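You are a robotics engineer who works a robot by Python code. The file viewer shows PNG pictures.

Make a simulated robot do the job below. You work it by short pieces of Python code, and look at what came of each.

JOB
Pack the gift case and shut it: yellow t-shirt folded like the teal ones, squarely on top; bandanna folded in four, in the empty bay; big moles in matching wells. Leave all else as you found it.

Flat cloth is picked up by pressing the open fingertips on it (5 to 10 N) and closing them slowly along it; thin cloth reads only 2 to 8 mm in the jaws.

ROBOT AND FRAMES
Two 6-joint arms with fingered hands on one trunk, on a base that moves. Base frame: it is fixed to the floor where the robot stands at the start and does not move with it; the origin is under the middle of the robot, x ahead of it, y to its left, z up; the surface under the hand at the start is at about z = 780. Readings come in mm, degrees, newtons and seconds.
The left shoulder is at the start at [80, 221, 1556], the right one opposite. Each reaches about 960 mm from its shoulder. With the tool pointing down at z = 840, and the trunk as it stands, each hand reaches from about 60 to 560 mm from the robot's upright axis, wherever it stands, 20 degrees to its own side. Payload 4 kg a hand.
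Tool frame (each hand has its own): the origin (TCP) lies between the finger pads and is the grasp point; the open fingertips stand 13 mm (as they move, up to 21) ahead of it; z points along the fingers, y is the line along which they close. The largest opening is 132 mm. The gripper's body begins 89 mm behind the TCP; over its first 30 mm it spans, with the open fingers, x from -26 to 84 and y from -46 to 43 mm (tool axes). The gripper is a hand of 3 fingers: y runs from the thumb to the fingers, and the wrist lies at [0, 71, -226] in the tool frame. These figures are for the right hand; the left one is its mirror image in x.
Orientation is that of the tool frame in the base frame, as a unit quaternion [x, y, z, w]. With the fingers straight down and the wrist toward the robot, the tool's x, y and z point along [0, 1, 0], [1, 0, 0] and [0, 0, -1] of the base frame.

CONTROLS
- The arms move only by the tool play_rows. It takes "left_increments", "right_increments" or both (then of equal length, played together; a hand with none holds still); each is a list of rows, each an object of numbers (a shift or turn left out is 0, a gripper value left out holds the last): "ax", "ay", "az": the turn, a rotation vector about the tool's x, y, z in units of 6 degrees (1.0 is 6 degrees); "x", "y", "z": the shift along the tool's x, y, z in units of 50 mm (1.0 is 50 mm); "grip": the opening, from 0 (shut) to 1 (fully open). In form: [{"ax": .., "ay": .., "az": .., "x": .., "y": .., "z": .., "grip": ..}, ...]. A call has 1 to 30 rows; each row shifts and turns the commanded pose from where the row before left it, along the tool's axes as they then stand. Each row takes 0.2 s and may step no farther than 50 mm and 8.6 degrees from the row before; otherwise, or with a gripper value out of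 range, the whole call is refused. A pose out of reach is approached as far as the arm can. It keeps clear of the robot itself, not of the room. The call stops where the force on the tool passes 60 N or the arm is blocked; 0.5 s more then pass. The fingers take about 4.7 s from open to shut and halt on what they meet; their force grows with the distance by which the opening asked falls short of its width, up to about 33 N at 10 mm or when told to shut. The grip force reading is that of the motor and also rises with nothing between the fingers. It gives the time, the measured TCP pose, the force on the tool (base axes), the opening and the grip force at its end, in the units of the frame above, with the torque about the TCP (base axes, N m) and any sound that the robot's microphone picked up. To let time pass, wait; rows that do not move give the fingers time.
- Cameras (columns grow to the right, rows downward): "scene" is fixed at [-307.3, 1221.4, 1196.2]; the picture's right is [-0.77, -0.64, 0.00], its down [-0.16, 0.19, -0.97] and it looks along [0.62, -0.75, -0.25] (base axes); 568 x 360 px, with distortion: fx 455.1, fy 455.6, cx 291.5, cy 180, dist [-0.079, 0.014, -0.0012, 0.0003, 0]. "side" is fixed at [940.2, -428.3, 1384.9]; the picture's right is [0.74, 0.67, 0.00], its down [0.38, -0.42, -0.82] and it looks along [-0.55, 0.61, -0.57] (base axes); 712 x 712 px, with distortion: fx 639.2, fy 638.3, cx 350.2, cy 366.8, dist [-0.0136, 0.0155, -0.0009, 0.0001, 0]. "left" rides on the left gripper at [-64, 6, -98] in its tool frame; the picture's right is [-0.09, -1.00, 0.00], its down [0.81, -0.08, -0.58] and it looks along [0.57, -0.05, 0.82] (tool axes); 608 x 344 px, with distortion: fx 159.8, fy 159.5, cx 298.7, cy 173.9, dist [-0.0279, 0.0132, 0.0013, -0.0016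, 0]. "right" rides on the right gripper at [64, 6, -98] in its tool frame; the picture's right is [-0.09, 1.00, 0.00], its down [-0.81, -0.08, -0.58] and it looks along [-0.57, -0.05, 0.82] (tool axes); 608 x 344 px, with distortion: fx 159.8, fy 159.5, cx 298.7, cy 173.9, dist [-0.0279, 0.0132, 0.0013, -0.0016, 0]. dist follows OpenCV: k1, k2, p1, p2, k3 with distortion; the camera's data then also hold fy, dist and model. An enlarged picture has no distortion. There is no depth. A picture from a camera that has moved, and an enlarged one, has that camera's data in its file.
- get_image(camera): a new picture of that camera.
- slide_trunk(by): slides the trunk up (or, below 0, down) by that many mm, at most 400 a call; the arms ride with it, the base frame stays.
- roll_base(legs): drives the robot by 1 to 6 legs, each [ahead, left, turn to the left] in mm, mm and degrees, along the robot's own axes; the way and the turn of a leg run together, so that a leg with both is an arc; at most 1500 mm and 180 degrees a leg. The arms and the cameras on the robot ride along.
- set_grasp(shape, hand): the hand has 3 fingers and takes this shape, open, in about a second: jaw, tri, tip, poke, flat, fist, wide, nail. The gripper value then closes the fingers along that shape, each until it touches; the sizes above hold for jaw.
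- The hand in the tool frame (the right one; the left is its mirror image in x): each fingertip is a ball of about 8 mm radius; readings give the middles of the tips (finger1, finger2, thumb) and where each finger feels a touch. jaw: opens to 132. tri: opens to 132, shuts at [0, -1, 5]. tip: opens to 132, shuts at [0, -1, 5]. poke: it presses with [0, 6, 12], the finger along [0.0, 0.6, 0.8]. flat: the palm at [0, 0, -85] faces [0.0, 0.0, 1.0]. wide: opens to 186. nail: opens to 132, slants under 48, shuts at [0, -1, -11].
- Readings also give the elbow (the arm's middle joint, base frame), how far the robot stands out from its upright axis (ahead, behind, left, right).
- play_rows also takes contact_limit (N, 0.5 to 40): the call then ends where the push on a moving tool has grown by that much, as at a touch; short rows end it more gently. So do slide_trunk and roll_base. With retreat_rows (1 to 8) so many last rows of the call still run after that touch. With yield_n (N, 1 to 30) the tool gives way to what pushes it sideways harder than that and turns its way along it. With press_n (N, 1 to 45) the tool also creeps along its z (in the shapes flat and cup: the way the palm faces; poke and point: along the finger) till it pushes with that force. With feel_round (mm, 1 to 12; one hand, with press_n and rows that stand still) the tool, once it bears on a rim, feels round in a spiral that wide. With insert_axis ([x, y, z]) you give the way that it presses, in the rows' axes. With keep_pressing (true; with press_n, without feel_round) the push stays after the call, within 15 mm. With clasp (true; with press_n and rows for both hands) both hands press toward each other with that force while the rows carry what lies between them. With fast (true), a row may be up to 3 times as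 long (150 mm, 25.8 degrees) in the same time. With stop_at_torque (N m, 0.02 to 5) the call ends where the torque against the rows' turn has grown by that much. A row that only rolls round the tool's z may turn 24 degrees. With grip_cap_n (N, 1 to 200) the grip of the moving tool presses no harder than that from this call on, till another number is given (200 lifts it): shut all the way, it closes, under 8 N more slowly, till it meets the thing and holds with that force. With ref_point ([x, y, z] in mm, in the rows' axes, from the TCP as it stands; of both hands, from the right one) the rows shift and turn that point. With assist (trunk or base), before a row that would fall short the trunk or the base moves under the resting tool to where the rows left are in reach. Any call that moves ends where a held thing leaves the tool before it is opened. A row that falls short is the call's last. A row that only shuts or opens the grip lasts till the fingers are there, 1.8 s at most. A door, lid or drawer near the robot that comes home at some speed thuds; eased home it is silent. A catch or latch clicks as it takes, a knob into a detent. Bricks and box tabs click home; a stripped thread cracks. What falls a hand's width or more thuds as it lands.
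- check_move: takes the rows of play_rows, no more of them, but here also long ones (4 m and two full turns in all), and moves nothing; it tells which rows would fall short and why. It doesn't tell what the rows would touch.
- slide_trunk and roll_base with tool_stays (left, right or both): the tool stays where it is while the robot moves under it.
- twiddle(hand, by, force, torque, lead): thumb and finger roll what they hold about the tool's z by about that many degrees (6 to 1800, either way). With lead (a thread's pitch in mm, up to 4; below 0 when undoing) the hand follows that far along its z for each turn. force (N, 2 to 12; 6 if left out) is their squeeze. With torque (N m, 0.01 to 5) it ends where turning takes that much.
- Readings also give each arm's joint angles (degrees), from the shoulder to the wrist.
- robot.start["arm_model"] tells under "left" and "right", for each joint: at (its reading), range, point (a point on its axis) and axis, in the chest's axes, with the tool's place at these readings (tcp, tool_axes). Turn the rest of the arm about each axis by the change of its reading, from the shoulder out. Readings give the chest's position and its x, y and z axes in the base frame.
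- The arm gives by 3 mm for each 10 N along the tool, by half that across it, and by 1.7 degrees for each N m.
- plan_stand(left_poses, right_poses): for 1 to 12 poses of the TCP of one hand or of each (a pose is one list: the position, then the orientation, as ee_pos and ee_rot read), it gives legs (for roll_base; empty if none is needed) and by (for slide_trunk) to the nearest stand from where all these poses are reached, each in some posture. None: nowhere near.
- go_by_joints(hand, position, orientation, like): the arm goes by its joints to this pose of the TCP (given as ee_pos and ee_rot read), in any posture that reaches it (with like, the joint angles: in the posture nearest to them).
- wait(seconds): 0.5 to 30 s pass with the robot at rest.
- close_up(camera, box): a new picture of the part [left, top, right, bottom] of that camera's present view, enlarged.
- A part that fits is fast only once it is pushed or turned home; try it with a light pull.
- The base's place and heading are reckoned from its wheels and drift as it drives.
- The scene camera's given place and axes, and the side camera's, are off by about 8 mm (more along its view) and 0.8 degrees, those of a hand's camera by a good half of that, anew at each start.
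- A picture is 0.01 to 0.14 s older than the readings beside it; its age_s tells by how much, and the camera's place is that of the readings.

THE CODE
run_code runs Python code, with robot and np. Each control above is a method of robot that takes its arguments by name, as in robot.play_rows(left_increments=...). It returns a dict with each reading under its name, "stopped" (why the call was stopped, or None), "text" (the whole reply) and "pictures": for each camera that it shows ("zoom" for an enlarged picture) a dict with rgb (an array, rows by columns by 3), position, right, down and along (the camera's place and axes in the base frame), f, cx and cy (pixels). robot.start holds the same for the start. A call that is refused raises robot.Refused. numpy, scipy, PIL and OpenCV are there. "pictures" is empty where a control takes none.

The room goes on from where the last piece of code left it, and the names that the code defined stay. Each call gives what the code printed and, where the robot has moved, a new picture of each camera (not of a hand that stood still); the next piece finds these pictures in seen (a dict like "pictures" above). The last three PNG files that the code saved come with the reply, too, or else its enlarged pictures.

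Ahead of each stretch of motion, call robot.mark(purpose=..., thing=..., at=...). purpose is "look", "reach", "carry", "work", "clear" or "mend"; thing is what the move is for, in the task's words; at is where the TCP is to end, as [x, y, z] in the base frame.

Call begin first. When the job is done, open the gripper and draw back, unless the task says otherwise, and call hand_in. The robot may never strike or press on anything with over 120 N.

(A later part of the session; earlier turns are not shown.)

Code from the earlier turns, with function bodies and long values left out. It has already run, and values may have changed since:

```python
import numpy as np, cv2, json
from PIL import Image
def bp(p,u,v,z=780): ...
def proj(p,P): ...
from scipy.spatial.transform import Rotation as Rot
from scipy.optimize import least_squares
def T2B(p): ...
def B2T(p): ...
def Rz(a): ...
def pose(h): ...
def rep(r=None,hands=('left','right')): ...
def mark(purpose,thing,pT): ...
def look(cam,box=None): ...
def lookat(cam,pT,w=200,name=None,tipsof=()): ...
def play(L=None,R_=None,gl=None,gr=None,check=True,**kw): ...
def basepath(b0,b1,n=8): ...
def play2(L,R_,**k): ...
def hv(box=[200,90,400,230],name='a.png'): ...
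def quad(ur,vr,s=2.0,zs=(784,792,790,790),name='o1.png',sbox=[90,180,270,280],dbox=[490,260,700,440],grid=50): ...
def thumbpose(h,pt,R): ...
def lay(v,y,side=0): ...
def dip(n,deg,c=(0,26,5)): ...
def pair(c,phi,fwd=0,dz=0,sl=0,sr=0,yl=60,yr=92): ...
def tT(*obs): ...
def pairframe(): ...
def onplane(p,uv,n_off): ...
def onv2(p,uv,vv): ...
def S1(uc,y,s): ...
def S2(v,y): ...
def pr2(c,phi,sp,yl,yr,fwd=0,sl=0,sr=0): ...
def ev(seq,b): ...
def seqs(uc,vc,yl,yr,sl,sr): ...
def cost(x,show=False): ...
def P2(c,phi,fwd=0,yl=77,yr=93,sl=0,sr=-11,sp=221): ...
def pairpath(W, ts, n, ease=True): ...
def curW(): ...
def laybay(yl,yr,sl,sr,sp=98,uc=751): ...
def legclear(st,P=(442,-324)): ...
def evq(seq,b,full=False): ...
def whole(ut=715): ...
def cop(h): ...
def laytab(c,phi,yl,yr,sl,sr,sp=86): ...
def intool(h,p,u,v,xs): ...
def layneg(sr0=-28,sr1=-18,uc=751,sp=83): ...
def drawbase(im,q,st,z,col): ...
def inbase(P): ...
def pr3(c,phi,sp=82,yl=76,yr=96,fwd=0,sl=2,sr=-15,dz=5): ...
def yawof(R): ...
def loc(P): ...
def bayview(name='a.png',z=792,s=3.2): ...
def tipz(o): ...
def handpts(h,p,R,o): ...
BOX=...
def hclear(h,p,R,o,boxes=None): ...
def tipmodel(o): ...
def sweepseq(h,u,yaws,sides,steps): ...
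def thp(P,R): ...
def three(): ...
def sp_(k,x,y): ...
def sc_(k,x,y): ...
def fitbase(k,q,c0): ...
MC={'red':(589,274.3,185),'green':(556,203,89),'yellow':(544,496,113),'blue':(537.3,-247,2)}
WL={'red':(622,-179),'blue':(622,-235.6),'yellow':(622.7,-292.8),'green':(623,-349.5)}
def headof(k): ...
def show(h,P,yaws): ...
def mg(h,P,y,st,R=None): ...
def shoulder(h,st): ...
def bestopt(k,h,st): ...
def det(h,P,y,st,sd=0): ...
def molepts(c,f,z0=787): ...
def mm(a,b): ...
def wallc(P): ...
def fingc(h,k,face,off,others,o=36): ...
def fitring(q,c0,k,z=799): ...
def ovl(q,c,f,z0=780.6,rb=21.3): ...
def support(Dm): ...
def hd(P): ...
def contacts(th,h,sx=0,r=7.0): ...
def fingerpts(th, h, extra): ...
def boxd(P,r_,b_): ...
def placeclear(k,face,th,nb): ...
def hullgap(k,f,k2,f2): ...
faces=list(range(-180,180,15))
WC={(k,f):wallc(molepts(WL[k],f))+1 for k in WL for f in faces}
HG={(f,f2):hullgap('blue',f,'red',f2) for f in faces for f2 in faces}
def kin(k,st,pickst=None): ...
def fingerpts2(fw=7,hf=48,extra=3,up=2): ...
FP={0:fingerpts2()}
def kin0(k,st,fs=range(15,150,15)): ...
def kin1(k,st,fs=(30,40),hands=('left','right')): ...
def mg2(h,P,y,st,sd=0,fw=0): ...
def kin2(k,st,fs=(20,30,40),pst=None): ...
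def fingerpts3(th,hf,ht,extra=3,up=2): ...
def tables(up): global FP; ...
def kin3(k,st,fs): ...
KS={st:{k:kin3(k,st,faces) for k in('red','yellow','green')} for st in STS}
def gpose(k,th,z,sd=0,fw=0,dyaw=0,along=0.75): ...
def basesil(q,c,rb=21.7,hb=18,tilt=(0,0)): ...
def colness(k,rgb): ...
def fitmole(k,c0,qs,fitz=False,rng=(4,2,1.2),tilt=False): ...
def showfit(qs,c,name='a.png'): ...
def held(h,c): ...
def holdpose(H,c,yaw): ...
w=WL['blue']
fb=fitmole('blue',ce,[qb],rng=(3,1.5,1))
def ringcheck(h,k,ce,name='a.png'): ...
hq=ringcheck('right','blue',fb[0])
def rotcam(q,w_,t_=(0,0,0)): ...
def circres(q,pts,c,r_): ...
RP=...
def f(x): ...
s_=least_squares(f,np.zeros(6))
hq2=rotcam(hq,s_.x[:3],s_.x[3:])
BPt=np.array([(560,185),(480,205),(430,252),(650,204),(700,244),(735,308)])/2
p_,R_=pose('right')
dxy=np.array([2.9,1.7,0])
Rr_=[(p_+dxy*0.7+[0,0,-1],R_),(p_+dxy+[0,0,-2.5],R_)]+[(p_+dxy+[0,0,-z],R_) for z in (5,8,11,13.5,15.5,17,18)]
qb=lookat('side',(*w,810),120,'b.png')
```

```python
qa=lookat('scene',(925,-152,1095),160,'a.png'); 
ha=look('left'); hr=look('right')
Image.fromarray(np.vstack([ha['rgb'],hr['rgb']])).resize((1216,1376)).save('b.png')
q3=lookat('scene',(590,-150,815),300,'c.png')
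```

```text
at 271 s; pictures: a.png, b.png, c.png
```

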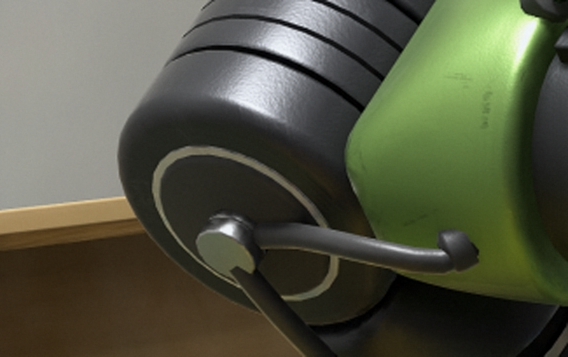

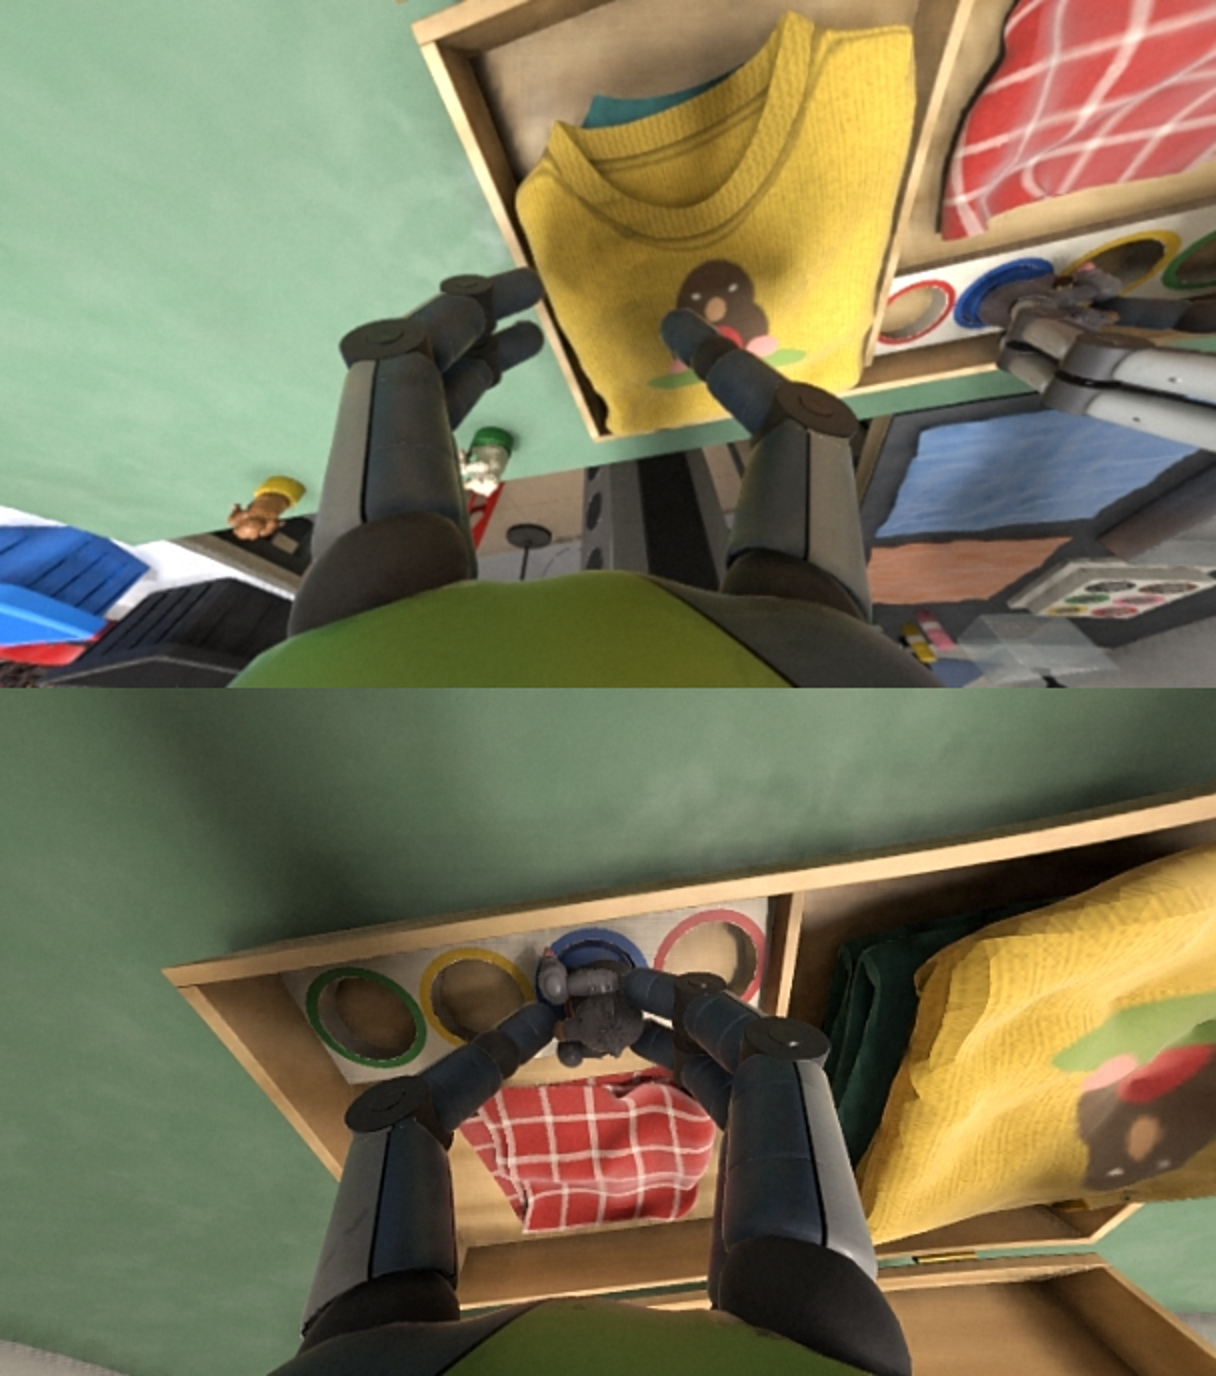

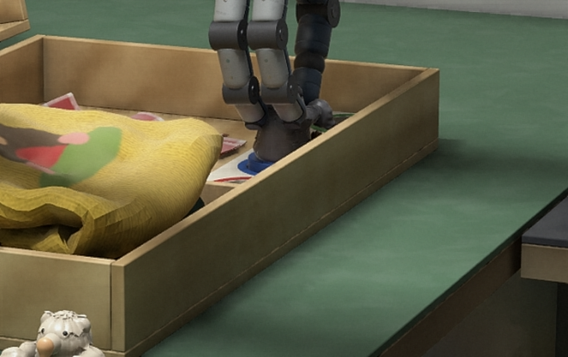

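```python
def fingerpts4(th,hf,ht,extra=3,up=0):
    yf,yt=((21.5,24.5) if th==180 else (25.0,24.0)); P=[];Rr=[]
    for x,sg,y_,h_ in((12,1,yf,hf),(-12,1,yf,hf),(0,-1,yt,ht)):
        T=np.array([x,sg*(y_+extra),h_+up]);J=T+[0,sg*12,16];K=T+[0,sg*(25 if sg>0 else 33),44]
        for Q_,r_ in((T,7.7),((T+J)/2,7.7),(J,8.5),((J+K)/2,9),(K,11)): P.append(Q_);Rr.append(r_)
        P.append(T+[0,sg*2.5,-6.5]);Rr.append(3.5)
    return np.array(P)@Rz(th).T,np.array(Rr)
def tables(up):
    global FP
    FP={0:fingerpts4(0,45,49,up=up),180:fingerpts4(180,47,47,up=up)}
    P0_={(k,f,th):placeclear(k,f,th,[]) for k in WL for f in faces for th in FP}
    PN_={(sd,f,th,f2):min(20,(hd((FP[th][0]@Rz(f).T-[0,sd*56.8,0])@Rz(f2))[0]-FP[th][1]).min()) for sd in(1,-1) for f in faces for th in FP for f2 in faces}
    return P0_,PN_
TB={up:tables(up) for up in(0,6)}
for up in (0,6):
    P0_,PN_=TB[up]; print('up',up)
    for th in(0,180):
        print(' red',th,[(f,int(round(min(P0_['red',f,th],PN_[-1,f,th,-90],HG[-90,f]-2)))) for f in faces if WC['red',f]>1.5 and min(P0_['red',f,th],PN_[-1,f,th,-90],HG[-90,f]-2)>-1])
        print(' yellow',th,[(f,int(round(min(P0_['yellow',f,th],PN_[1,f,th,-90],HG[f,-90]-2)))) for f in faces if WC['yellow',f]>1.5 and min(P0_['yellow',f,th],PN_[1,f,th,-90],HG[f,-90]-2)>-1])
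        print(' green',th,[(f,int(round(P0_['green',f,th]))) for f in faces if WC['green',f]>1.5 and P0_['green',f,th]>-1])
res=[]
fs=[0,15,30,45,60,75,90,105,-15,-30,-45,-60,-75,-90,-105,-120,-135]
for u in (150,200,250):
  for v in (-20,30,80):
    for hd_ in (0,-12,-24):
      for ch in (1460,1520):
        st=(u,v,hd_,ch)
        if legclear(st)<35: continue
        KS[st]={k:kin3(k,st,fs) for k in('red','yellow','green')}
```

```text
up 0
 red 0 [(-135, 4), (-120, 4), (-105, 1), (-90, 0), (-75, 1), (-60, 4), (-45, 5), (-30, 3), (-15, 1), (15, 1), (30, 1)]
 yellow 0 [(-180, 0), (-165, 2), (-150, 5), (-135, 8), (-120, 4), (-105, 2), (-90, 1), (-75, 2), (-60, 4), (-45, 0), (150, 2), (165, 2)]
 green 0 [(-105, 2), (-90, 1), (-75, 2)]
 red 180 [(-165, -1), (-150, 3), (-135, 1), (-120, -1), (-105, 0), (-90, 2), (-75, 0), (-60, -1), (-45, 1), (0, 2), (45, 5), (60, 2), (75, 0), (90, -1), (105, 0), (120, 2), (135, 7), (150, 8), (165, -1)]
 yellow 180 [(-180, 2), (-165, -1), (-150, 0), (-135, 1), (-120, 0), (-105, 0), (-90, 2), (-75, 0), (-60, 0), (-45, 1), (-30, 4), (-15, 0), (15, 0), (30, 2), (45, 4), (60, 3), (75, 1), (90, 0), (105, 1), (120, 3), (135, 3), (150, 0), (165, -1)]
 green 180 [(-105, 1), (-90, 3), (-75, 1), (75, 1), (90, 0), (105, 1), (120, 3), (135, 1)]
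up 6
 red 0 [(-180, 2), (-135, 5), (-120, 6), (-105, 3), (-90, 3), (-75, 3), (-60, 6), (-45, 5), (-30, 3), (-15, 4), (0, 1), (15, 4), (30, 4), (45, 0), (90, 0), (135, 0)]
 yellow 0 [(-180, 3), (-165, 5), (-150, 8), (-135, 11), (-120, 6), (-105, 4), (-90, 3), (-75, 4), (-60, 6), (-45, 3), (-30, 0), (0, 2), (30, 0), (45, 1), (90, 0), (135, 1), (150, 2), (165, 3)]
 green 0 [(-105, 4), (-90, 3), (-75, 4), (15, 1), (30, 2), (45, 1), (90, 1)]
 red 180 [(-180, 0), (-165, 3), (-150, 3), (-135, 3), (-120, 1), (-105, 1), (-90, 3), (-75, 1), (-60, 1), (-45, 3), (-30, 2), (-15, 1), (0, 5), (15, 1), (30, 2), (45, 7), (60, 4), (75, 2), (90, 1), (105, 2), (120, 4), (135, 9), (150, 10), (165, 3)]
 yellow 180 [(-180, 6), (-165, 3), (-150, 3), (-135, 4), (-120, 2), (-105, 2), (-90, 4), (-75, 2), (-60, 2), (-45, 4), (-30, 7), (-15, 4), (0, 1), (15, 3), (30, 2), (45, 4), (60, 5), (75, 2), (90, 1), (105, 2), (120, 5), (135, 3), (150, 2), (165, 3)]
 green 180 [(-105, 2), (-90, 4), (-75, 2), (45, -1), (60, 1), (75, 3), (90, 2), (105, 3), (120, 5), (135, 4), (150, 0)]
at 271 s; pictures: none, as the robot has not moved
```

```python
for up in(0,6):
  P0_,PN_=TB[up]; out=[]; fb=-90
  for st,K in KS.items():
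        R_opts=[(min(P0_['red',f,t],PN_[-1,f,t,fb],HG[fb,f]-2),v[0],(f,t,h[0],v)) for (f,t,h),v in K['red'].items()]
        YG=[];
        for (f,t,h),v in K['yellow'].items():
            for (f2,t2,h2),v2 in K['green'].items():
                c0_=min(P0_['yellow',f,t],PN_[1,f,t,fb],HG[f,fb]-2,TB[6][0]['green',f2,t2],HG[f2,f]-2)
                a1=min(c0_,TB[6][1][1,f2,t2,f]); a2=min(c0_,PN_[-1,f,t,f2])
                YG.append((max(a1,a2),min(v[0],v2[0]),('yellow first' if a1>a2 else 'green first',(f,t,h[0],v),(f2,t2,h2[0],v2))))
        if not R_opts or not YG: continue
        sc=lambda x:min(x[0]*3+3,x[1]-2)
        r_=max(R_opts,key=sc); y_=max(YG,key=sc)
        out.append((round(float(min(sc(r_),sc(y_))),1),st,round(float(r_[0]),1),r_[2],round(float(y_[0]),1),y_[2]))
  out.sort(key=lambda x:-x[0]); print('up',up)
  for o in out[:6]: print(o)
  for o in [o for o in out if o[1][3]==1520][:4]: print('   1520',o)
```

```text
up 0
(4.0, (150, -30, -10, 1480), 1.5, (30, 0, 'l', (6, 0, 167, 74)), 1.3, ('yellow first', (30, 180, 'l', (17, 12, -116, -97)), (60, 180, 'r', (21, 12, -142, -108))))
(3.0, (150, -20, -12, 1460), 1.5, (30, 0, 'l', (5, 0, 168, 75)), 2.6, ('green first', (45, 180, 'l', (16, 12, -116, -81)), (75, 180, 'r', (20, 12, -141, -92))))
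(3.0, (150, -20, -12, 1520), 0.9, (15, 0, 'l', (5, 0, 168, 60)), 1.6, ('yellow first', (-30, 180, 'l', (16, 12, -116, -156)), (90, 180, 'r', (16, 12, -141, -77))))
(2.6, (250, 30, -12, 1460), -0.1, (75, 180, 'r', (5, 12, -52, -109)), 2.3, ('yellow first', (30, 180, 'l', (9, 0, -124, -85)), (75, 180, 'r', (11, 12, -147, -81))))
(2.0, (200, 30, -10, 1440), 5.3, (45, 180, 'r', (4, 12, -48, -138)), 1.3, ('yellow first', (30, 180, 'l', (6, 12, -116, -90)), (60, 180, 'r', (17, 12, -143, -98))))
(2.0, (200, 30, 0, 1460), 5.3, (45, 180, 'r', (4, 12, -51, -137)), 1.2, ('yellow first', (-30, 180, 'l', (8, 12, -109, -152)), (75, 180, 'r', (10, 12, -145, -80))))
   1520 (3.0, (150, -20, -12, 1520), 0.9, (15, 0, 'l', (5, 0, 168, 60)), 1.6, ('yellow first', (-30, 180, 'l', (16, 12, -116, -156)), (90, 180, 'r', (16, 12, -141, -77))))
   1520 (1.0, (150, -20, -24, 1520), 1.5, (30, 0, 'l', (3, 12, 160, 76)), 0.5, ('yellow first', (30, 180, 'l', (16, 12, -123, -95)), (90, 0, 'l', (7, 0, 76, 148))))
   1520 (1.0, (200, -20, 0, 1520), 0.9, (15, 0, 'l', (3, 0, 171, 63)), 1.6, ('yellow first', (-30, 180, 'l', (12, 12, -115, -154)), (90, 180, 'r', (13, 12, -149, -72))))
   1520 (1.0, (250, 30, 0, 1520), -0.1, (105, 180, 'r', (3, 12, -55, -77)), 0.1, ('yellow first', (-15, 180, 'l', (3, 12, -115, -133)), (60, 180, 'r', (16, 0, -151, -91))))
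up 6
(4.0, (150, -30, -10, 1480), 3.8, (30, 0, 'l', (6, 0, 167, 74)), 1.3, ('green first', (-15, 180, 'l', (24, 0, -116, -142)), (60, 180, 'r', (21, 12, -142, -108))))
(4.0, (250, 30, -12, 1460), 0.8, (90, 180, 'r', (6, 12, -52, -94)), 1.5, ('green first', (0, 180, 'l', (9, 0, -124, -115)), (75, 180, 'r', (11, 12, -147, -81))))
(3.0, (150, -20, -12, 1460), 3.8, (30, 0, 'l', (5, 0, 168, 75)), 2.6, ('yellow first', (15, 180, 'l', (20, 0, -116, -111)), (75, 180, 'r', (20, 12, -141, -92))))
(3.0, (150, -20, -12, 1520), 4.1, (15, 0, 'l', (5, 0, 168, 60)), 2.6, ('green first', (-15, 180, 'l', (16, 12, -116, -141)), (75, 180, 'r', (16, 12, -141, -92))))
(2.0, (200, 30, -10, 1440), 1.6, (30, 180, 'r', (4, 12, -48, -153)), 1.3, ('green first', (-15, 180, 'l', (15, 0, -116, -135)), (60, 180, 'r', (17, 12, -143, -98))))
(2.0, (200, 30, 0, 1460), 1.6, (30, 180, 'r', (4, 12, -51, -152)), 1.2, ('green first', (-30, 180, 'l', (8, 12, -109, -152)), (75, 180, 'r', (10, 12, -145, -80))))
   1520 (3.0, (150, -20, -12, 1520), 4.1, (15, 0, 'l', (5, 0, 168, 60)), 2.6, ('green first', (-15, 180, 'l', (16, 12, -116, -141)), (75, 180, 'r', (16, 12, -141, -92))))
   1520 (1.0, (150, -20, -24, 1520), 3.8, (30, 0, 'l', (3, 12, 160, 76)), 0.5, ('green first', (0, 180, 'l', (25, 0, -123, -125)), (90, 0, 'l', (7, 0, 76, 148))))
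   1520 (1.0, (200, -20, 0, 1520), 4.1, (15, 0, 'l', (3, 0, 171, 63)), 2.6, ('green first', (-15, 180, 'l', (13, 12, -115, -139)), (75, 180, 'r', (16, 0, -149, -87))))
   1520 (1.0, (250, 30, 0, 1520), 1.7, (105, 180, 'r', (3, 12, -55, -77)), 0.2, ('green first', (90, 0, 'l', (4, -12, 64, 151)), (60, 180, 'r', (16, 0, -151, -91))))
at 271 s; pictures: none, as the robot has not moved
```

```python
import inspect
print(BOX)
a=robot.get_image(camera='side')['pictures']['side']['rgb']; b=robot.get_image(camera='scene')['pictures']['scene']['rgb']; c=robot.get_image(camera='right')['pictures']['right']['rgb']
Image.fromarray(a).resize((1068,1068),Image.BICUBIC).save('a.png'); Image.fromarray(b).resize((1136,720),Image.BICUBIC).save('b.png'); Image.fromarray(c).resize((1216,688),Image.BICUBIC).save('c.png')
```

```text
{'divider': ((589, 843), (-154, -145), (780, 809)), 'shirt': ((592, 815), (-114, 68), (780, 850)), 'rwall': ((581, 851), (-385, -377.5), (780, 831)), 'lwall': ((581, 851), (72, 81), (780, 831)), 'back': ((842, 910), (-385, 81), (780, 835)), 'front': ((581, 588.5), (-385, 81), (780, 831)), 'board': ((589, 657), (-378, -150), (780, 799))}
at 271 s; pictures: a.png, b.png, c.png
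```

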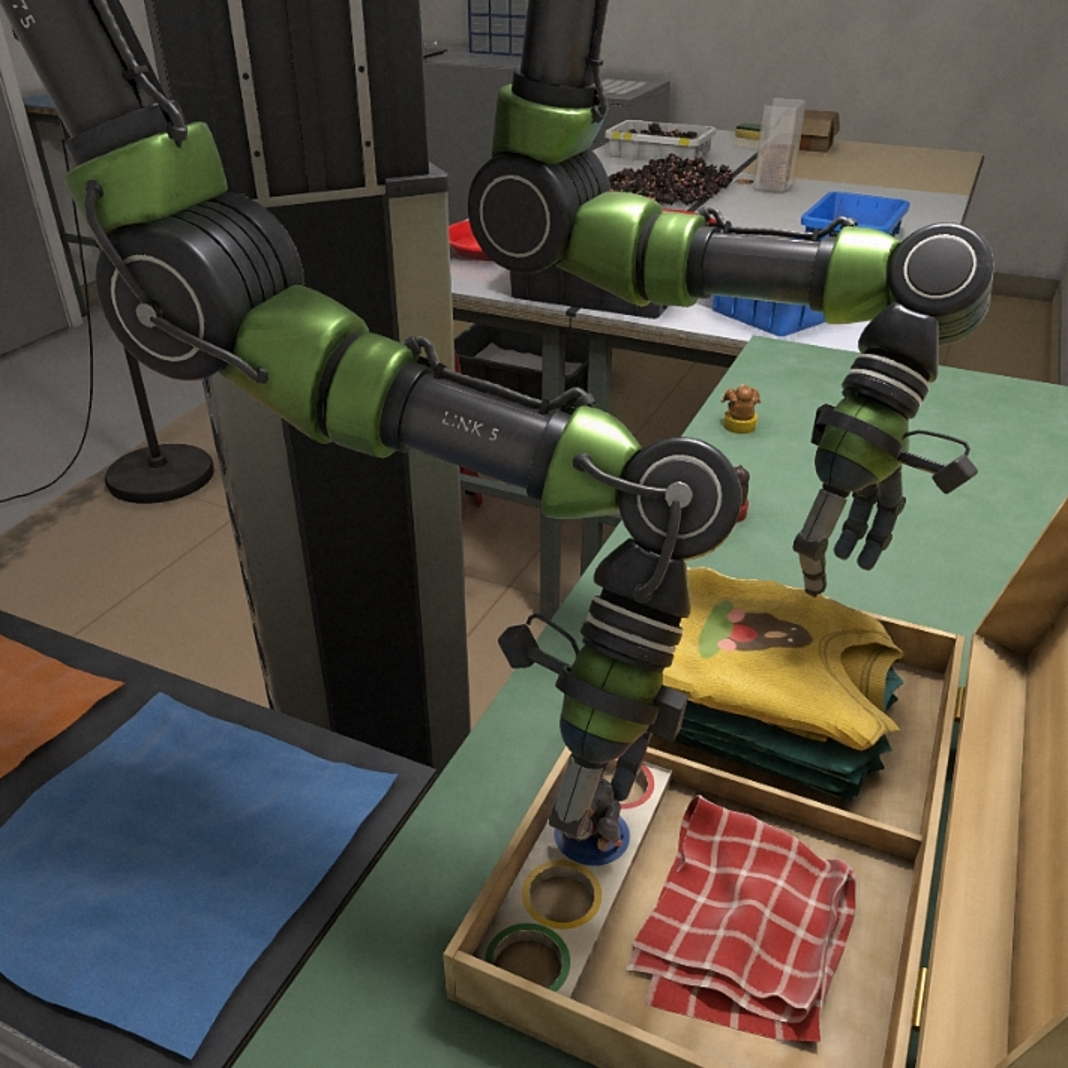

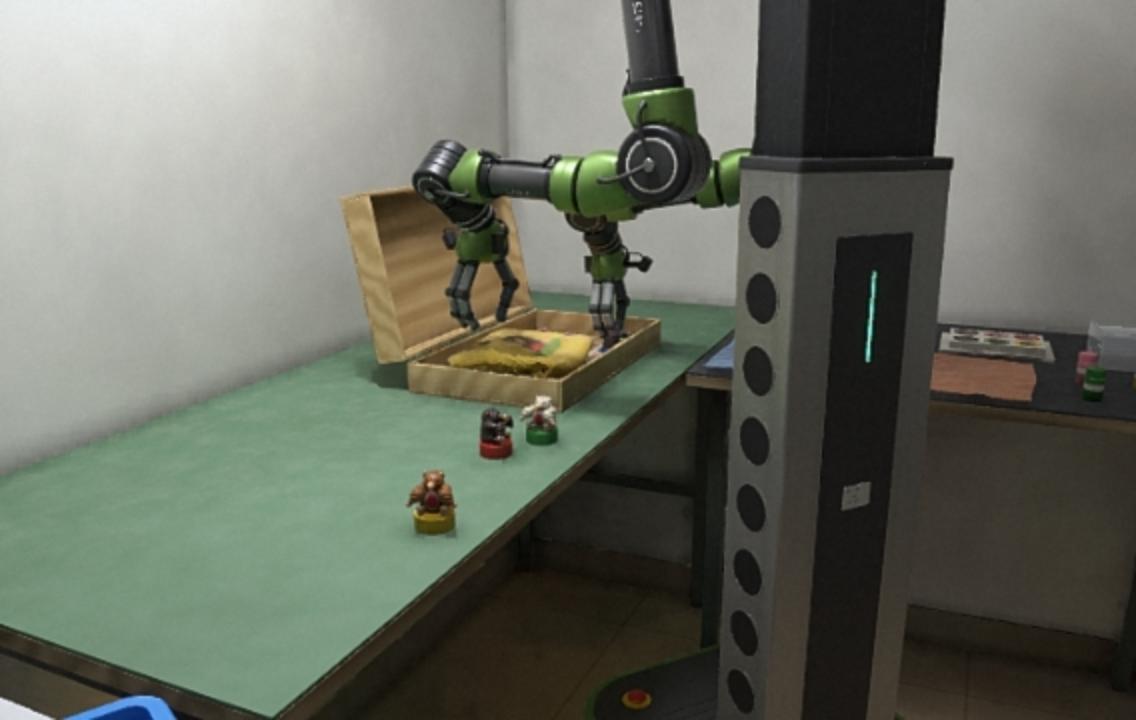

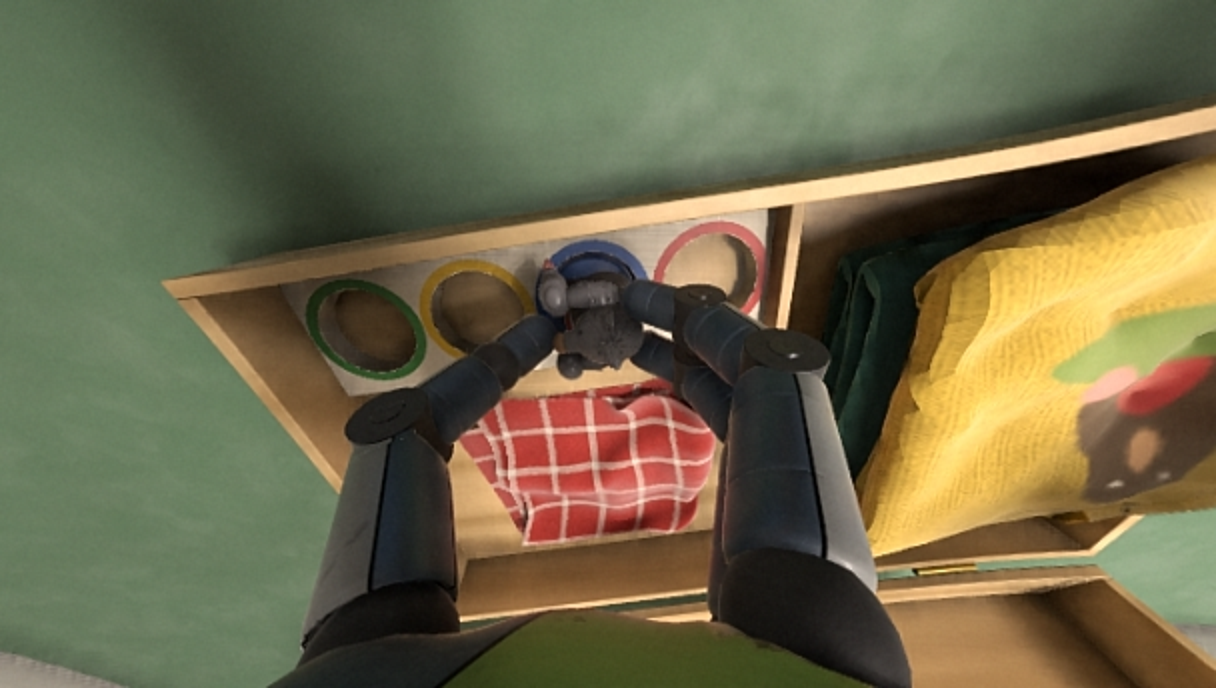

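```python
rep()
MC['red']=(588.3,274.3,185); MC['green']=(555.8,203.5,89)
for st in [(150,-20,-12,1520),(150,-30,-10,1480),(170,0,-12,1500),(190,20,-12,1500),(200,60,-10,1500)]:
    print(st,'leg',round(legclear(st)))
    for k in ['red','green','yellow']:
        for h in ['left','right']:
            out=[]
            for th in (0,180):
                best=max([(mg2(h,(MC[k][0],MC[k][1],831),MC[k][2]+th,st,sd,0),sd) for sd in(-12,-6,0,6,12)],key=lambda x:x[0][0])
                out.append((th,int(best[0][0]),int(best[0][1]),best[1]))
            pl=[int(mg2(h,(*WL[k],840),y,st,0,0)[0]) for y in range(-180,180,30)]
            print(' ',k,h,out,'place(-180..150)',pl)
```

```text
left T [732.7  37.5 904.6] y [0.35 0.94 0.  ] z [ 0. -0. -1.] F [0.2, -0.2, 0.2] open 46.2 gf 0.0 tips [[-12.1, 30.9, 5.4], [12.3, 30.8, 4.9], [0.2, -32.1, 3.7]] {}
right T [ 625.8 -238.1  838.5] y [0.03 1.   0.05] z [-0.1   0.05 -0.99] F [0.0, 0.8, 0.1] open 29.7 gf 13.8 tips [[12.1, 21.3, 4.4], [-11.8, 22.6, 5.0], [-0.7, -21.4, 2.9]] {}
(150, -20, -12, 1520) leg 92
  red left [(0, 9, 168, 12), (180, -4, -11, 12)] place(-180..150) [37, 32, 18, 1, -99, -99, 2, 19, 32, 36, 16, 19]
  red right [(0, -99, 132, -12), (180, -99, -47, -12)] place(-180..150) [8, 25, 28, 32, 16, 6, 2, 3, 9, 22, 32, 27]
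  green left [(0, 15, 84, 6), (180, 17, -95, -12)] place(-180..150) [-99, -99, -99, -99, -99, -99, -99, -99, -99, -99, -99, -99]
  green right [(0, -99, 38, -12), (180, 21, -141, 12)] place(-180..150) [13, 28, 33, 21, 9, 3, 3, 7, 18, 34, 29, 21]
  yellow left [(0, 17, 63, -12), (180, 34, -116, -12)] place(-180..150) [5, -99, -99, -99, -99, -99, -99, -99, -99, 15, 4, 19]
  yellow right [(0, -99, 48, -12), (180, -99, -131, -12)] place(-180..150) [1, 26, 31, 24, 10, 3, 1, 5, 14, 29, 29, 24]
(150, -30, -10, 1480) leg 82
  red left [(0, 9, 167, 12), (180, -11, -12, 12)] place(-180..150) [35, 33, 17, 7, 2, 2, 7, 17, 33, 35, 15, 14]
  red right [(0, -99, 131, -12), (180, -99, -48, -12)] place(-180..150) [8, 20, 26, 27, 10, -1, -7, -6, 1, 15, 30, 25]
  green left [(0, 12, 83, 0), (180, 14, -96, -6)] place(-180..150) [-99, -99, -99, -99, -99, -99, -99, -99, -99, 7, 0, 11]
  green right [(0, -99, 37, -12), (180, 33, -142, 12)] place(-180..150) [9, 25, 30, 14, 1, -6, -6, 0, 11, 28, 26, 19]
  yellow left [(0, 12, 63, -12), (180, 30, -116, -6)] place(-180..150) [22, 2, -99, -99, -99, -99, -99, -99, 15, 28, 4, 28]
  yellow right [(0, -99, 48, -12), (180, -99, -131, -12)] place(-180..150) [-1, 23, 28, 18, 3, -5, -8, -3, 7, 23, 26, 22]
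(170, 0, -12, 1500) leg 78
  red left [(0, 4, 170, 12), (180, -9, -9, 12)] place(-180..150) [37, 34, 19, 10, -1, 1, 13, 23, 38, 35, 9, 22]
  red right [(0, 3, 132, -12), (180, -99, -47, -12)] place(-180..150) [3, 21, 25, 27, 11, 0, -5, -3, 5, 19, 27, 22]
  green left [(0, 11, 88, 6), (180, 13, -91, -12)] place(-180..150) [-99, -99, -99, -99, -99, -99, -99, -99, -99, -99, -5, -99]
  green right [(0, -99, 38, -12), (180, 36, -141, 12)] place(-180..150) [16, 25, 31, 15, 3, -3, -3, 3, 16, 31, 25, 15]
  yellow left [(0, 13, 63, -12), (180, 29, -116, -12)] place(-180..150) [10, -99, -99, -99, -99, -99, -99, -99, 4, 21, -1, 23]
  yellow right [(0, -99, 48, -12), (180, -99, -131, -12)] place(-180..150) [5, 23, 28, 18, 4, -3, -4, 0, 11, 27, 25, 21]
(190, 20, -12, 1500) leg 70
  red left [(0, 0, 173, 12), (180, -9, -6, 6)] place(-180..150) [38, 32, 18, 7, -6, 0, 14, 24, 38, 35, 4, 27]
  red right [(0, 19, 131, -12), (180, -99, -48, -12)] place(-180..150) [0, 17, 22, 24, 8, -2, -7, -4, 4, 19, 23, 18]
  green left [(0, 11, 92, 12), (180, 10, -87, -12)] place(-180..150) [-99, -99, -99, -99, -99, -99, -99, -99, -99, -99, -99, -99]
  green right [(0, -99, 37, -12), (180, 38, -142, 6)] place(-180..150) [20, 24, 29, 12, 0, -4, -3, 3, 16, 28, 23, 10]
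  yellow left [(0, 12, 62, -12), (180, 24, -117, -12)] place(-180..150) [4, -99, -99, -99, -99, -99, -99, -99, 2, 19, -6, 20]
  yellow right [(0, -99, 47, -12), (180, -99, -132, -12)] place(-180..150) [10, 20, 26, 15, 2, -5, -6, 0, 12, 27, 22, 18]
(200, 60, -10, 1500) leg 93
  red left [(0, 0, -177, -12), (180, -10, 2, 0)] place(-180..150) [33, 20, -2, -99, -99, -99, -99, 15, 30, 39, 0, 32]
  red right [(0, 34, 132, -12), (180, -99, -47, -12)] place(-180..150) [-5, 15, 20, 20, 5, -5, -8, -4, 6, 22, 19, 15]
  green left [(0, 10, 103, 12), (180, 9, -76, -6)] place(-180..150) [-99, -99, -99, -99, -99, -99, -99, -99, -99, -99, -99, -99]
  green right [(0, 11, 39, 0), (180, 38, -140, -12)] place(-180..150) [21, 25, 25, 9, 0, -5, -3, 5, 20, 27, 22, 0]
  yellow left [(0, 14, 67, -12), (180, 20, -112, -12)] place(-180..150) [-99, -99, -99, -99, -99, -99, -99, -99, -99, -6, -5, -99]
  yellow right [(0, -99, 47, -12), (180, -99, -132, -12)] place(-180..150) [17, 20, 26, 12, 0, -6, -5, 1, 15, 25, 20, 12]
at 271 s; pictures: none, as the robot has not moved
```

```python
q=lookat('side',(622,-236,820),150,'a.png'); q2=lookat('right',(622,-236,820),130,'b.png')
Image.fromarray(np.hstack([ovl(q,WL['blue'],-88,787),q['rgb']])).save('a.png')
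```

```text
at 271 s; pictures: b.png, a.png
```

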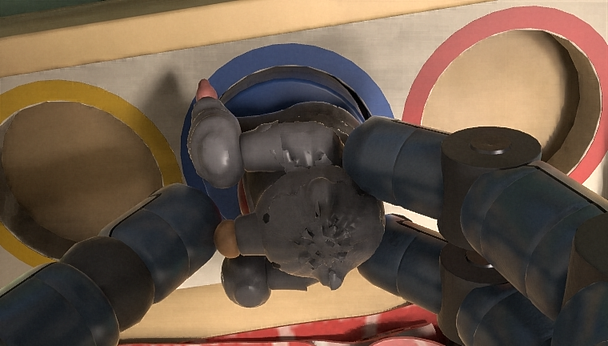

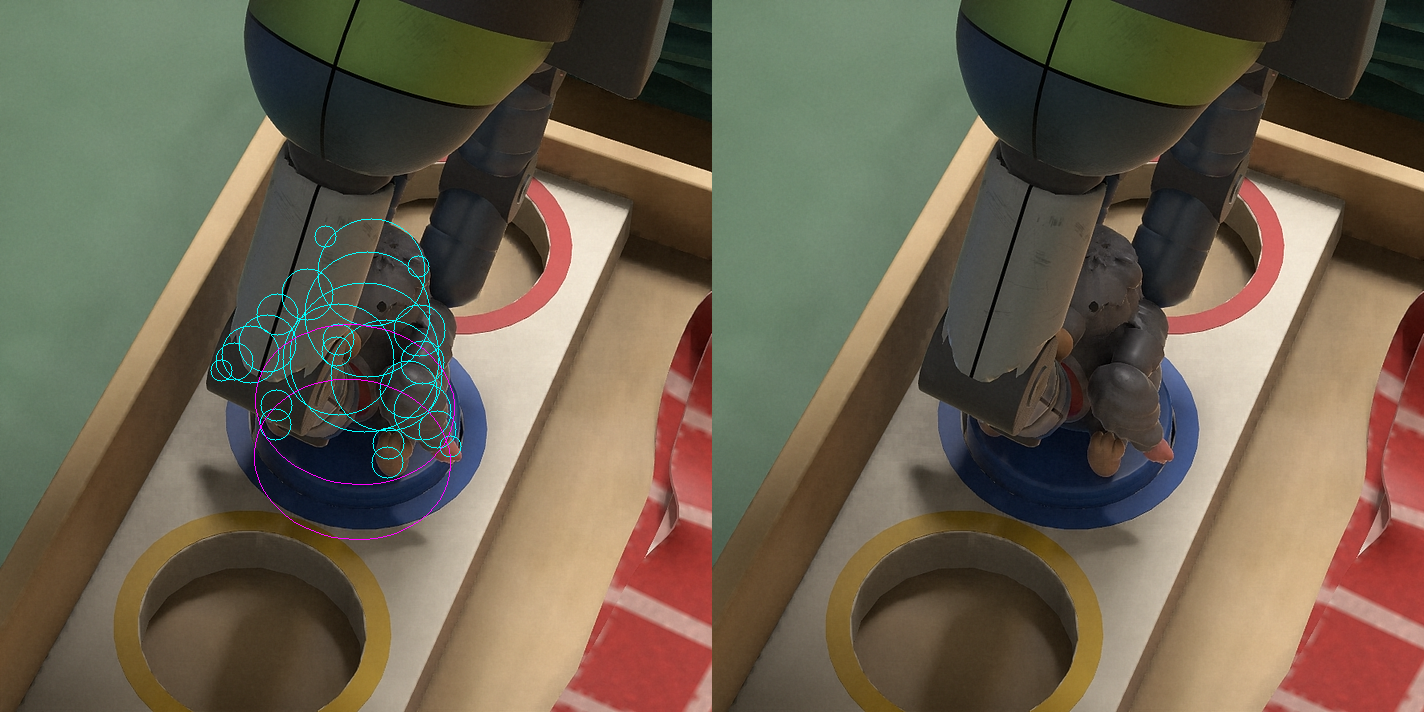

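```python
def fingerpts5(th,extra=2.5,up=0):
    yf,yt,hf,ht=((19.7,24.3,47,47) if th==180 else (25.0,24.0,45,49)); P=[];Rr=[]
    for x,sg,y_,h_ in((12,1,yf,hf),(-12,1,yf,hf),(0,-1,yt,ht)):
        T=np.array([sg*(y_+extra),x,h_+up]);J=T+[sg*12,0,16];K=T+[sg*(25 if sg>0 else 33),0,44]
        for Q_,r_ in((T,7.7),((T+J)/2,7.7),(J,8.5),((J+K)/2,9),(K,11)): P.append(Q_);Rr.append(r_)
        P.append(T+[sg*2.5,0,-6.5]);Rr.append(3.5)
    return np.array(P)@Rz(th).T,np.array(Rr)
def tables(up):
    global FP
    FP={0:fingerpts5(0,up=up),180:fingerpts5(180,up=up)}
    P0_={(k,f,th):placeclear(k,f,th,[]) for k in WL for f in faces for th in FP}
    PN_={(sd,f,th,f2):min(20,(hd((FP[th][0]@Rz(f).T-[0,sd*56.8,0])@Rz(f2))[0]-FP[th][1]).min()) for sd in(1,-1) for f in faces for th in FP for f2 in faces}
    return P0_,PN_
TB={0:tables(0),6:tables(6)}
print('   ',list(faces))
for dz in TB:
    T1,T2=TB[dz]; print('up',dz)
    for k in ('red','yellow','green'):
        for th in (0,180):
            nb={'red':-1,'yellow':1,'green':None}[k]
            print(k,th,'wall',[round(float(T1[k,f,th])) for f in faces])
            if nb: print('      blue',[round(float(T2[nb,f,th,-90])) for f in faces])
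print(contacts(0,45),contacts(0,47),contacts(180,47),contacts(180,45))
```

```text
[-180, -165, -150, -135, -120, -105, -90, -75, -60, -45, -30, -15, 0, 15, 30, 45, 60, 75, 90, 105, 120, 135, 150, 165]
up 0
red 0 wall [-2, -4, -4, -2, 2, 7, 14, 15, 13, 8, 4, 2, 1, 2, 4, 8, 13, 12, 13, 7, 2, -2, -4, -4]
      blue [20, 19, 11, 4, -3, -7, -1, -7, -3, 5, 11, 19, 20, 20, 20, 17, 9, 1, -2, 1, 9, 17, 20, 20]
red 180 wall [0, 0, 3, 7, 13, 15, 14, 9, 5, 2, 1, 2, 4, 2, 1, 2, 5, 9, 12, 13, 13, 7, 3, 0]
      blue [20, 20, 20, 16, 8, 0, -4, 0, 8, 16, 20, 20, 20, 18, 12, 6, 0, -2, 3, -2, 0, 6, 12, 18]
yellow 0 wall [-1, -3, -3, -1, 2, 8, 15, 20, 14, 9, 5, 2, 1, 2, 5, 9, 14, 20, 15, 8, 2, -1, -3, -3]
      blue [19, 20, 17, 11, 6, 2, 0, 2, 6, 11, 17, 20, 19, 11, 5, 0, -3, -4, -2, -4, -3, 0, 5, 11]
yellow 180 wall [0, 1, 4, 8, 13, 20, 15, 9, 5, 3, 2, 2, 5, 2, 2, 3, 5, 9, 15, 20, 13, 8, 4, 1]
      blue [18, 12, 8, 4, 2, 1, 4, 1, 2, 4, 8, 12, 18, 20, 17, 10, 4, 1, -1, 1, 4, 10, 17, 20]
green 0 wall [-1, -3, -4, -7, -7, -7, -7, -7, -7, -7, -4, 2, 2, 3, 5, 3, -1, -4, -4, -4, -1, -1, -3, -3]
green 180 wall [1, 1, 4, 2, -2, -4, -4, -4, -2, 2, 2, 3, 5, 3, -1, -3, -4, -3, -1, -3, -4, -3, -1, 1]
up 6
red 0 wall [0, -2, -2, 0, 4, 9, 15, 19, 15, 10, 6, 4, 3, 4, 6, 10, 15, 16, 15, 9, 4, 0, -2, -2]
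      blue [20, 20, 12, 5, -1, -2, 2, -2, -1, 5, 12, 20, 20, 20, 20, 18, 11, 4, 2, 4, 11, 18, 20, 20]
red 180 wall [1, 2, 5, 9, 14, 20, 16, 11, 7, 4, 3, 3, 6, 3, 3, 4, 7, 11, 16, 17, 14, 9, 5, 2]
      blue [20, 20, 20, 17, 10, 3, 1, 3, 10, 17, 20, 20, 20, 18, 12, 7, 3, 2, 7, 2, 3, 7, 12, 18]
yellow 0 wall [1, -1, -1, 1, 5, 9, 16, 22, 16, 11, 7, 4, 3, 4, 7, 11, 16, 22, 16, 9, 5, 1, -1, -1]
      blue [20, 20, 19, 13, 9, 6, 4, 6, 9, 13, 19, 20, 20, 13, 7, 3, 0, -1, 2, -1, 0, 3, 7, 13]
yellow 180 wall [2, 3, 6, 10, 15, 21, 16, 11, 8, 5, 4, 4, 6, 4, 4, 5, 8, 11, 16, 21, 15, 10, 6, 3]
      blue [19, 14, 10, 7, 4, 4, 7, 4, 4, 7, 10, 14, 19, 20, 18, 12, 8, 4, 2, 4, 8, 12, 18, 20]
green 0 wall [1, -1, -1, -3, -3, -3, -3, -3, -3, -3, -1, 4, 4, 4, 7, 5, 2, 1, 1, 1, 2, 1, -1, -1]
green 180 wall [2, 3, 6, 4, 0, -1, -1, -1, 0, 4, 4, 4, 7, 4, 2, 0, -1, -1, 1, -1, -1, 0, 2, 3]
[(np.float64(26.5), 9, 1), (np.float64(26.5), 6, -1), (np.float64(-25.5), 7, 3)] [(np.float64(26.2), 9, 1), (np.float64(26.2), 12, 0), (np.float64(-25.2), 7, 3)] [(np.float64(21.5), 8, 36), (np.float64(21.5), 9, -41), (np.float64(-25.8), 18, 0)] [(np.float64(22.0), 8, 36), (np.float64(22.0), 9, -41), (np.float64(-26.2), 12, 0)]
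at 271 s; pictures: none, as the robot has not moved
```

```python
import time,itertools
def kin4(k,st):
    out={}
    for h in('left','right'):
      for th,fw in((0,0),(180,-3)):
        py=MC[k][2]+th
        for sd in (0,-10,10):
            a_=[mg2(h,(*MC[k][:2],z),py,st,sd,fw) for z in(832,885)]; m1=min(x[0] for x in a_)-abs(sd)*0.2
            if m1<4: continue
            for f in faces:
                if TB[0][0][k,f,th]<1 or WC[k,f]<2.5: continue
                if k=='red' and TB[0][1][-1,f,th,-90]<2: continue
                if k=='yellow' and TB[0][1][1,f,th,-90]<2: continue
                b_=[mg2(h,(*WL[k],z),f+th,st,sd,fw) for z in(839,885)]; m=min(m1,min(x[0] for x in b_)-abs(sd)*0.2)
                if m<4: continue
                sw=a_[0][1]*b_[0][1]<0
                if m>out.get((f,th,h),(-99,))[0]: out[f,th,h]=(int(m),sd,int(a_[0][1]),int(b_[0][1]),sw)
    return out
t0=time.time(); K4={}
for st in itertools.product((120,150,180,210,240),(-60,-20,20,60,100),(-25,-12,0,12),(1480,1520,1560)):
    if legclear(st)<35: continue
    K4[st]={k:kin4(k,st) for k in('red','green','yellow')}
    if time.time()-t0>100: print('cut',st); break
print(len(K4),time.time()-t0)
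def combos(st):
    res=[]; K=K4[st]
    rbest=[(min(v[0]/2,TB[0][0]['red',f,th]+2,TB[0][1][-1,f,th,-90]+1,HG[f,-90] if (f,-90) in HG else 9),(f,th,h),v) for (f,th,h),v in K['red'].items()]
    yg=[]
    for (fy,ty,hy),vy in K['yellow'].items():
        for (fg,tg,hg),vg in K['green'].items():
            base_=min(vy[0]/2,vg[0]/2,TB[0][0]['yellow',fy,ty]+2,TB[0][1][1,fy,ty,-90]+1,TB[0][0]['green',fg,tg]+2,hullgap('yellow',fy,'green',fg)+1,hullgap('yellow',fy,'blue',-90)+1,WC['green',fg])
            c1=TB[0][1][1,fg,tg,fy]+1; c2=TB[0][1][-1,fy,ty,fg]+1
            yg.append((round(float(min(base_,max(c1,c2))),1),'yfirst' if c1>c2 else 'gfirst',(fy,ty,hy),vy,(fg,tg,hg),vg))
    return sorted(rbest,key=lambda x:-x[0]),sorted(yg,key=lambda x:-x[0])
RS={st:combos(st) for st in K4}
allr=[(min(r_[0][0],y_[0][0]),st) for st,(r_,y_) in RS.items() if r_ and y_]
for s_,st in sorted(allr,reverse=True)[:12]: print(round(s_,1),st,RS[st][0][0],RS[st][1][0])
```

```text
276 8.692513942718506
4.7 (150, -60, 0, 1520) (5.5, (45, 0, 'left'), (11, 0, 167, 85, np.False_)) (4.7, 'yfirst', (-90, 180, 'left'), (13, -10, -113, 139, np.True_), (15, 180, 'right'), (14, 10, -147, -155, np.False_))
4.7 (150, -60, 0, 1480) (6.0, (60, 0, 'left'), (12, 10, 167, 100, np.False_)) (4.7, 'yfirst', (-90, 180, 'left'), (21, -10, -113, 139, np.True_), (15, 180, 'right'), (18, 0, -147, -155, np.False_))
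4.5 (210, -20, 12, 1480) (5.0, (-60, 180, 'right'), (10, 10, -57, 111, np.True_)) (4.5, 'yfirst', (-90, 180, 'left'), (13, -10, -110, 143, np.True_), (15, 180, 'right'), (9, -10, -153, -140, np.False_))
4.5 (120, -20, -12, 1480) (4.5, (45, 0, 'left'), (9, 10, 169, 88, np.False_)) (4.7, 'yfirst', (-90, 180, 'left'), (20, -10, -113, 141, np.True_), (15, 180, 'right'), (20, 10, -139, -153, np.False_))
4.0 (240, 20, 0, 1480) (4.0, (-60, 180, 'right'), (8, 10, -55, 115, np.True_)) (4.7, 'yfirst', (-90, 180, 'left'), (18, -10, -115, 150, np.True_), (15, 180, 'right'), (13, -10, -150, -138, np.False_))
4.0 (150, -60, -12, 1480) (4.0, (45, 0, 'left'), (8, 10, 161, 87, np.False_)) (4.7, 'yfirst', (-90, 180, 'left'), (29, 0, -119, 141, np.True_), (15, 180, 'right'), (14, 10, -144, -157, np.False_))
3.5 (150, 100, -25, 1480) (3.5, (60, 0, 'right'), (7, -10, 143, 65, np.False_)) (4.7, 'yfirst', (-90, 180, 'left'), (10, -10, -112, 151, np.True_), (15, 180, 'right'), (35, 10, -129, -141, np.False_))
3.5 (120, -60, 0, 1480) (3.5, (30, 0, 'left'), (7, 0, 168, 68, np.False_)) (4.7, 'yfirst', (-90, 180, 'left'), (19, -10, -111, 137, np.True_), (15, 180, 'right'), (18, 0, -144, -155, np.False_))
3.5 (120, -60, -25, 1520) (5.0, (45, 0, 'left'), (10, 10, 155, 85, np.False_)) (3.5, 'gfirst', (0, 180, 'left'), (31, 0, -123, -130, np.False_), (45, 0, 'left'), (7, -10, 69, 98, np.False_))
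3.5 (120, -60, -25, 1480) (5.0, (60, 0, 'left'), (10, 10, 155, 100, np.False_)) (3.5, 'yfirst', (-90, 180, 'left'), (31, 0, -123, 139, np.True_), (15, 180, 'left'), (7, 0, -110, -111, np.False_))
3.0 (240, 60, -12, 1480) (3.0, (-60, 180, 'right'), (6, 10, -49, 121, np.True_)) (4.7, 'yfirst', (-90, 180, 'left'), (11, -10, -119, 154, np.True_), (15, 180, 'right'), (21, -10, -144, -138, np.False_))
3.0 (240, -20, 12, 1480) (3.5, (-60, 180, 'right'), (7, 10, -60, 111, np.True_)) (3.0, 'yfirst', (-90, 180, 'left'), (18, -10, -113, 145, np.True_), (15, 180, 'right'), (6, -10, -156, -138, np.False_))
at 271 s; pictures: none, as the robot has not moved
```

```python
for fy in (15,30,45):
    print('yellow',fy,'gap blue',round(hullgap('yellow',fy,'blue',-88),1),[ (fg,round(hullgap('yellow',fy,'green',fg),1),round(TB[0][1][-1,fy,0,fg],1)) for fg in(15,30,45)])
print('red',[(f,round(hullgap('red',f,'blue',-88),1)) for f in(15,30,45,60)])
def bm(h,P,y,st,zs,sds=(0,-8,8),fw=0):
    return max((min(mg2(h,(*P,z),y,st,sd,fw)[0] for z in zs)-abs(sd)*0.15,sd) for sd in sds)
r1=[];r2=[];r3=[];r4=[]
for st in itertools.product(range(90,300,20),range(-120,260,20),range(-45,21,5),(1480,1520,1560)):
    if legclear(st)<35: continue
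    pg=bm('right',MC['green'][:2],89,st,(832,890))[0]
    if pg>5:
        py=bm('left',MC['yellow'][:2],113,st,(832,890))[0]; r1.append((round(min(pg,py)),st,round(pg),round(py)))
        if py>3:
            a_=bm('right',MC['red'][:2],185,st,(832,890))[0]; b_=bm('right',WL['red'],55,st,(839,890))[0]; r3.append((round(min(pg,py,a_,b_)),st,round(pg),round(py),round(a_),round(b_)))
    y_=bm('left',WL['yellow'],25,st,(839,890))[0]
    if y_>3:
        g_=bm('right',WL['green'],30,st,(839,890))[0]; r4.append((round(min(y_,g_)),st,round(y_),round(g_)))
        if g_>3:
            a_=bm('left',MC['red'][:2],185,st,(832,890))[0]; b_=bm('left',WL['red'],55,st,(839,890))[0]; r2.append((round(min(y_,g_,a_,b_)),st,round(y_),round(g_),round(a_),round(b_)))
for nm,r_ in(('S1',r1),('S1+red',r3),('S2+red',r2),('S2',r4)):
    print(nm); [print('  ',x) for x in sorted(r_,reverse=True)[:8]]
```

```text
yellow 15 gap blue 5.8 [(15, np.float64(4.7), 20), (30, np.float64(5.0), 20), (45, np.float64(7.8), 20)]
yellow 30 gap blue 4.5 [(15, np.float64(6.6), 20), (30, np.float64(5.8), np.float64(19.8)), (45, np.float64(7.9), np.float64(15.7))]
yellow 45 gap blue 5.6 [(15, np.float64(7.2), np.float64(16.3)), (30, np.float64(5.6), np.float64(13.3)), (45, np.float64(7.4), np.float64(9.3))]
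red [(15, np.float64(12.8)), (30, np.float64(13.0)), (45, np.float64(13.0)), (60, np.float64(13.0))]
S1
   (16, (110, 240, -15, 1560), 16, 16)
   (16, (90, 240, -10, 1560), 16, 21)
   (14, (130, 220, -15, 1560), 14, 15)
   (14, (110, 240, -10, 1560), 14, 18)
   (14, (110, 220, -10, 1560), 14, 19)
   (14, (110, 200, -10, 1560), 14, 19)
   (14, (90, 240, -5, 1560), 14, 23)
   (14, (90, 240, -20, 1520), 14, 15)
S1+red
   (14, (110, 200, -10, 1560), 14, 19, 24, 14)
   (14, (90, 200, -5, 1560), 14, 22, 25, 14)
   (13, (150, 200, -20, 1560), 13, 13, 23, 14)
   (13, (130, 200, -15, 1560), 13, 16, 24, 14)
   (13, (110, 240, -5, 1560), 13, 20, 33, 19)
   (13, (90, 240, 0, 1560), 13, 25, 32, 18)
   (12, (150, 220, -15, 1560), 12, 12, 32, 21)
   (12, (150, 200, -15, 1560), 12, 14, 29, 21)
S2+red
   (5, (170, -60, -20, 1560), 9, 5, 6, 30)
   (4, (210, -80, -30, 1560), 24, 4, 5, 21)
   (4, (190, -60, -25, 1560), 24, 5, 4, 25)
   (4, (190, -80, -25, 1560), 24, 4, 6, 23)
   (4, (170, -80, -20, 1560), 16, 4, 8, 29)
   (3, (230, -60, -35, 1560), 26, 5, 3, 18)
   (3, (230, -80, -35, 1560), 24, 4, 3, 16)
   (3, (230, -100, -35, 1560), 22, 3, 4, 14)
S2
   (14, (290, 100, -40, 1560), 16, 14)
   (13, (290, 200, -45, 1480), 14, 13)
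   (13, (290, 140, -45, 1520), 24, 13)
   (12, (290, 160, -45, 1520), 17, 12)
   (12, (290, 80, -40, 1560), 23, 12)
   (12, (290, 60, -45, 1560), 32, 12)
   (12, (270, 180, -45, 1480), 20, 12)
   (12, (270, 140, -40, 1520), 13, 12)
at 271 s; pictures: none, as the robot has not moved
```

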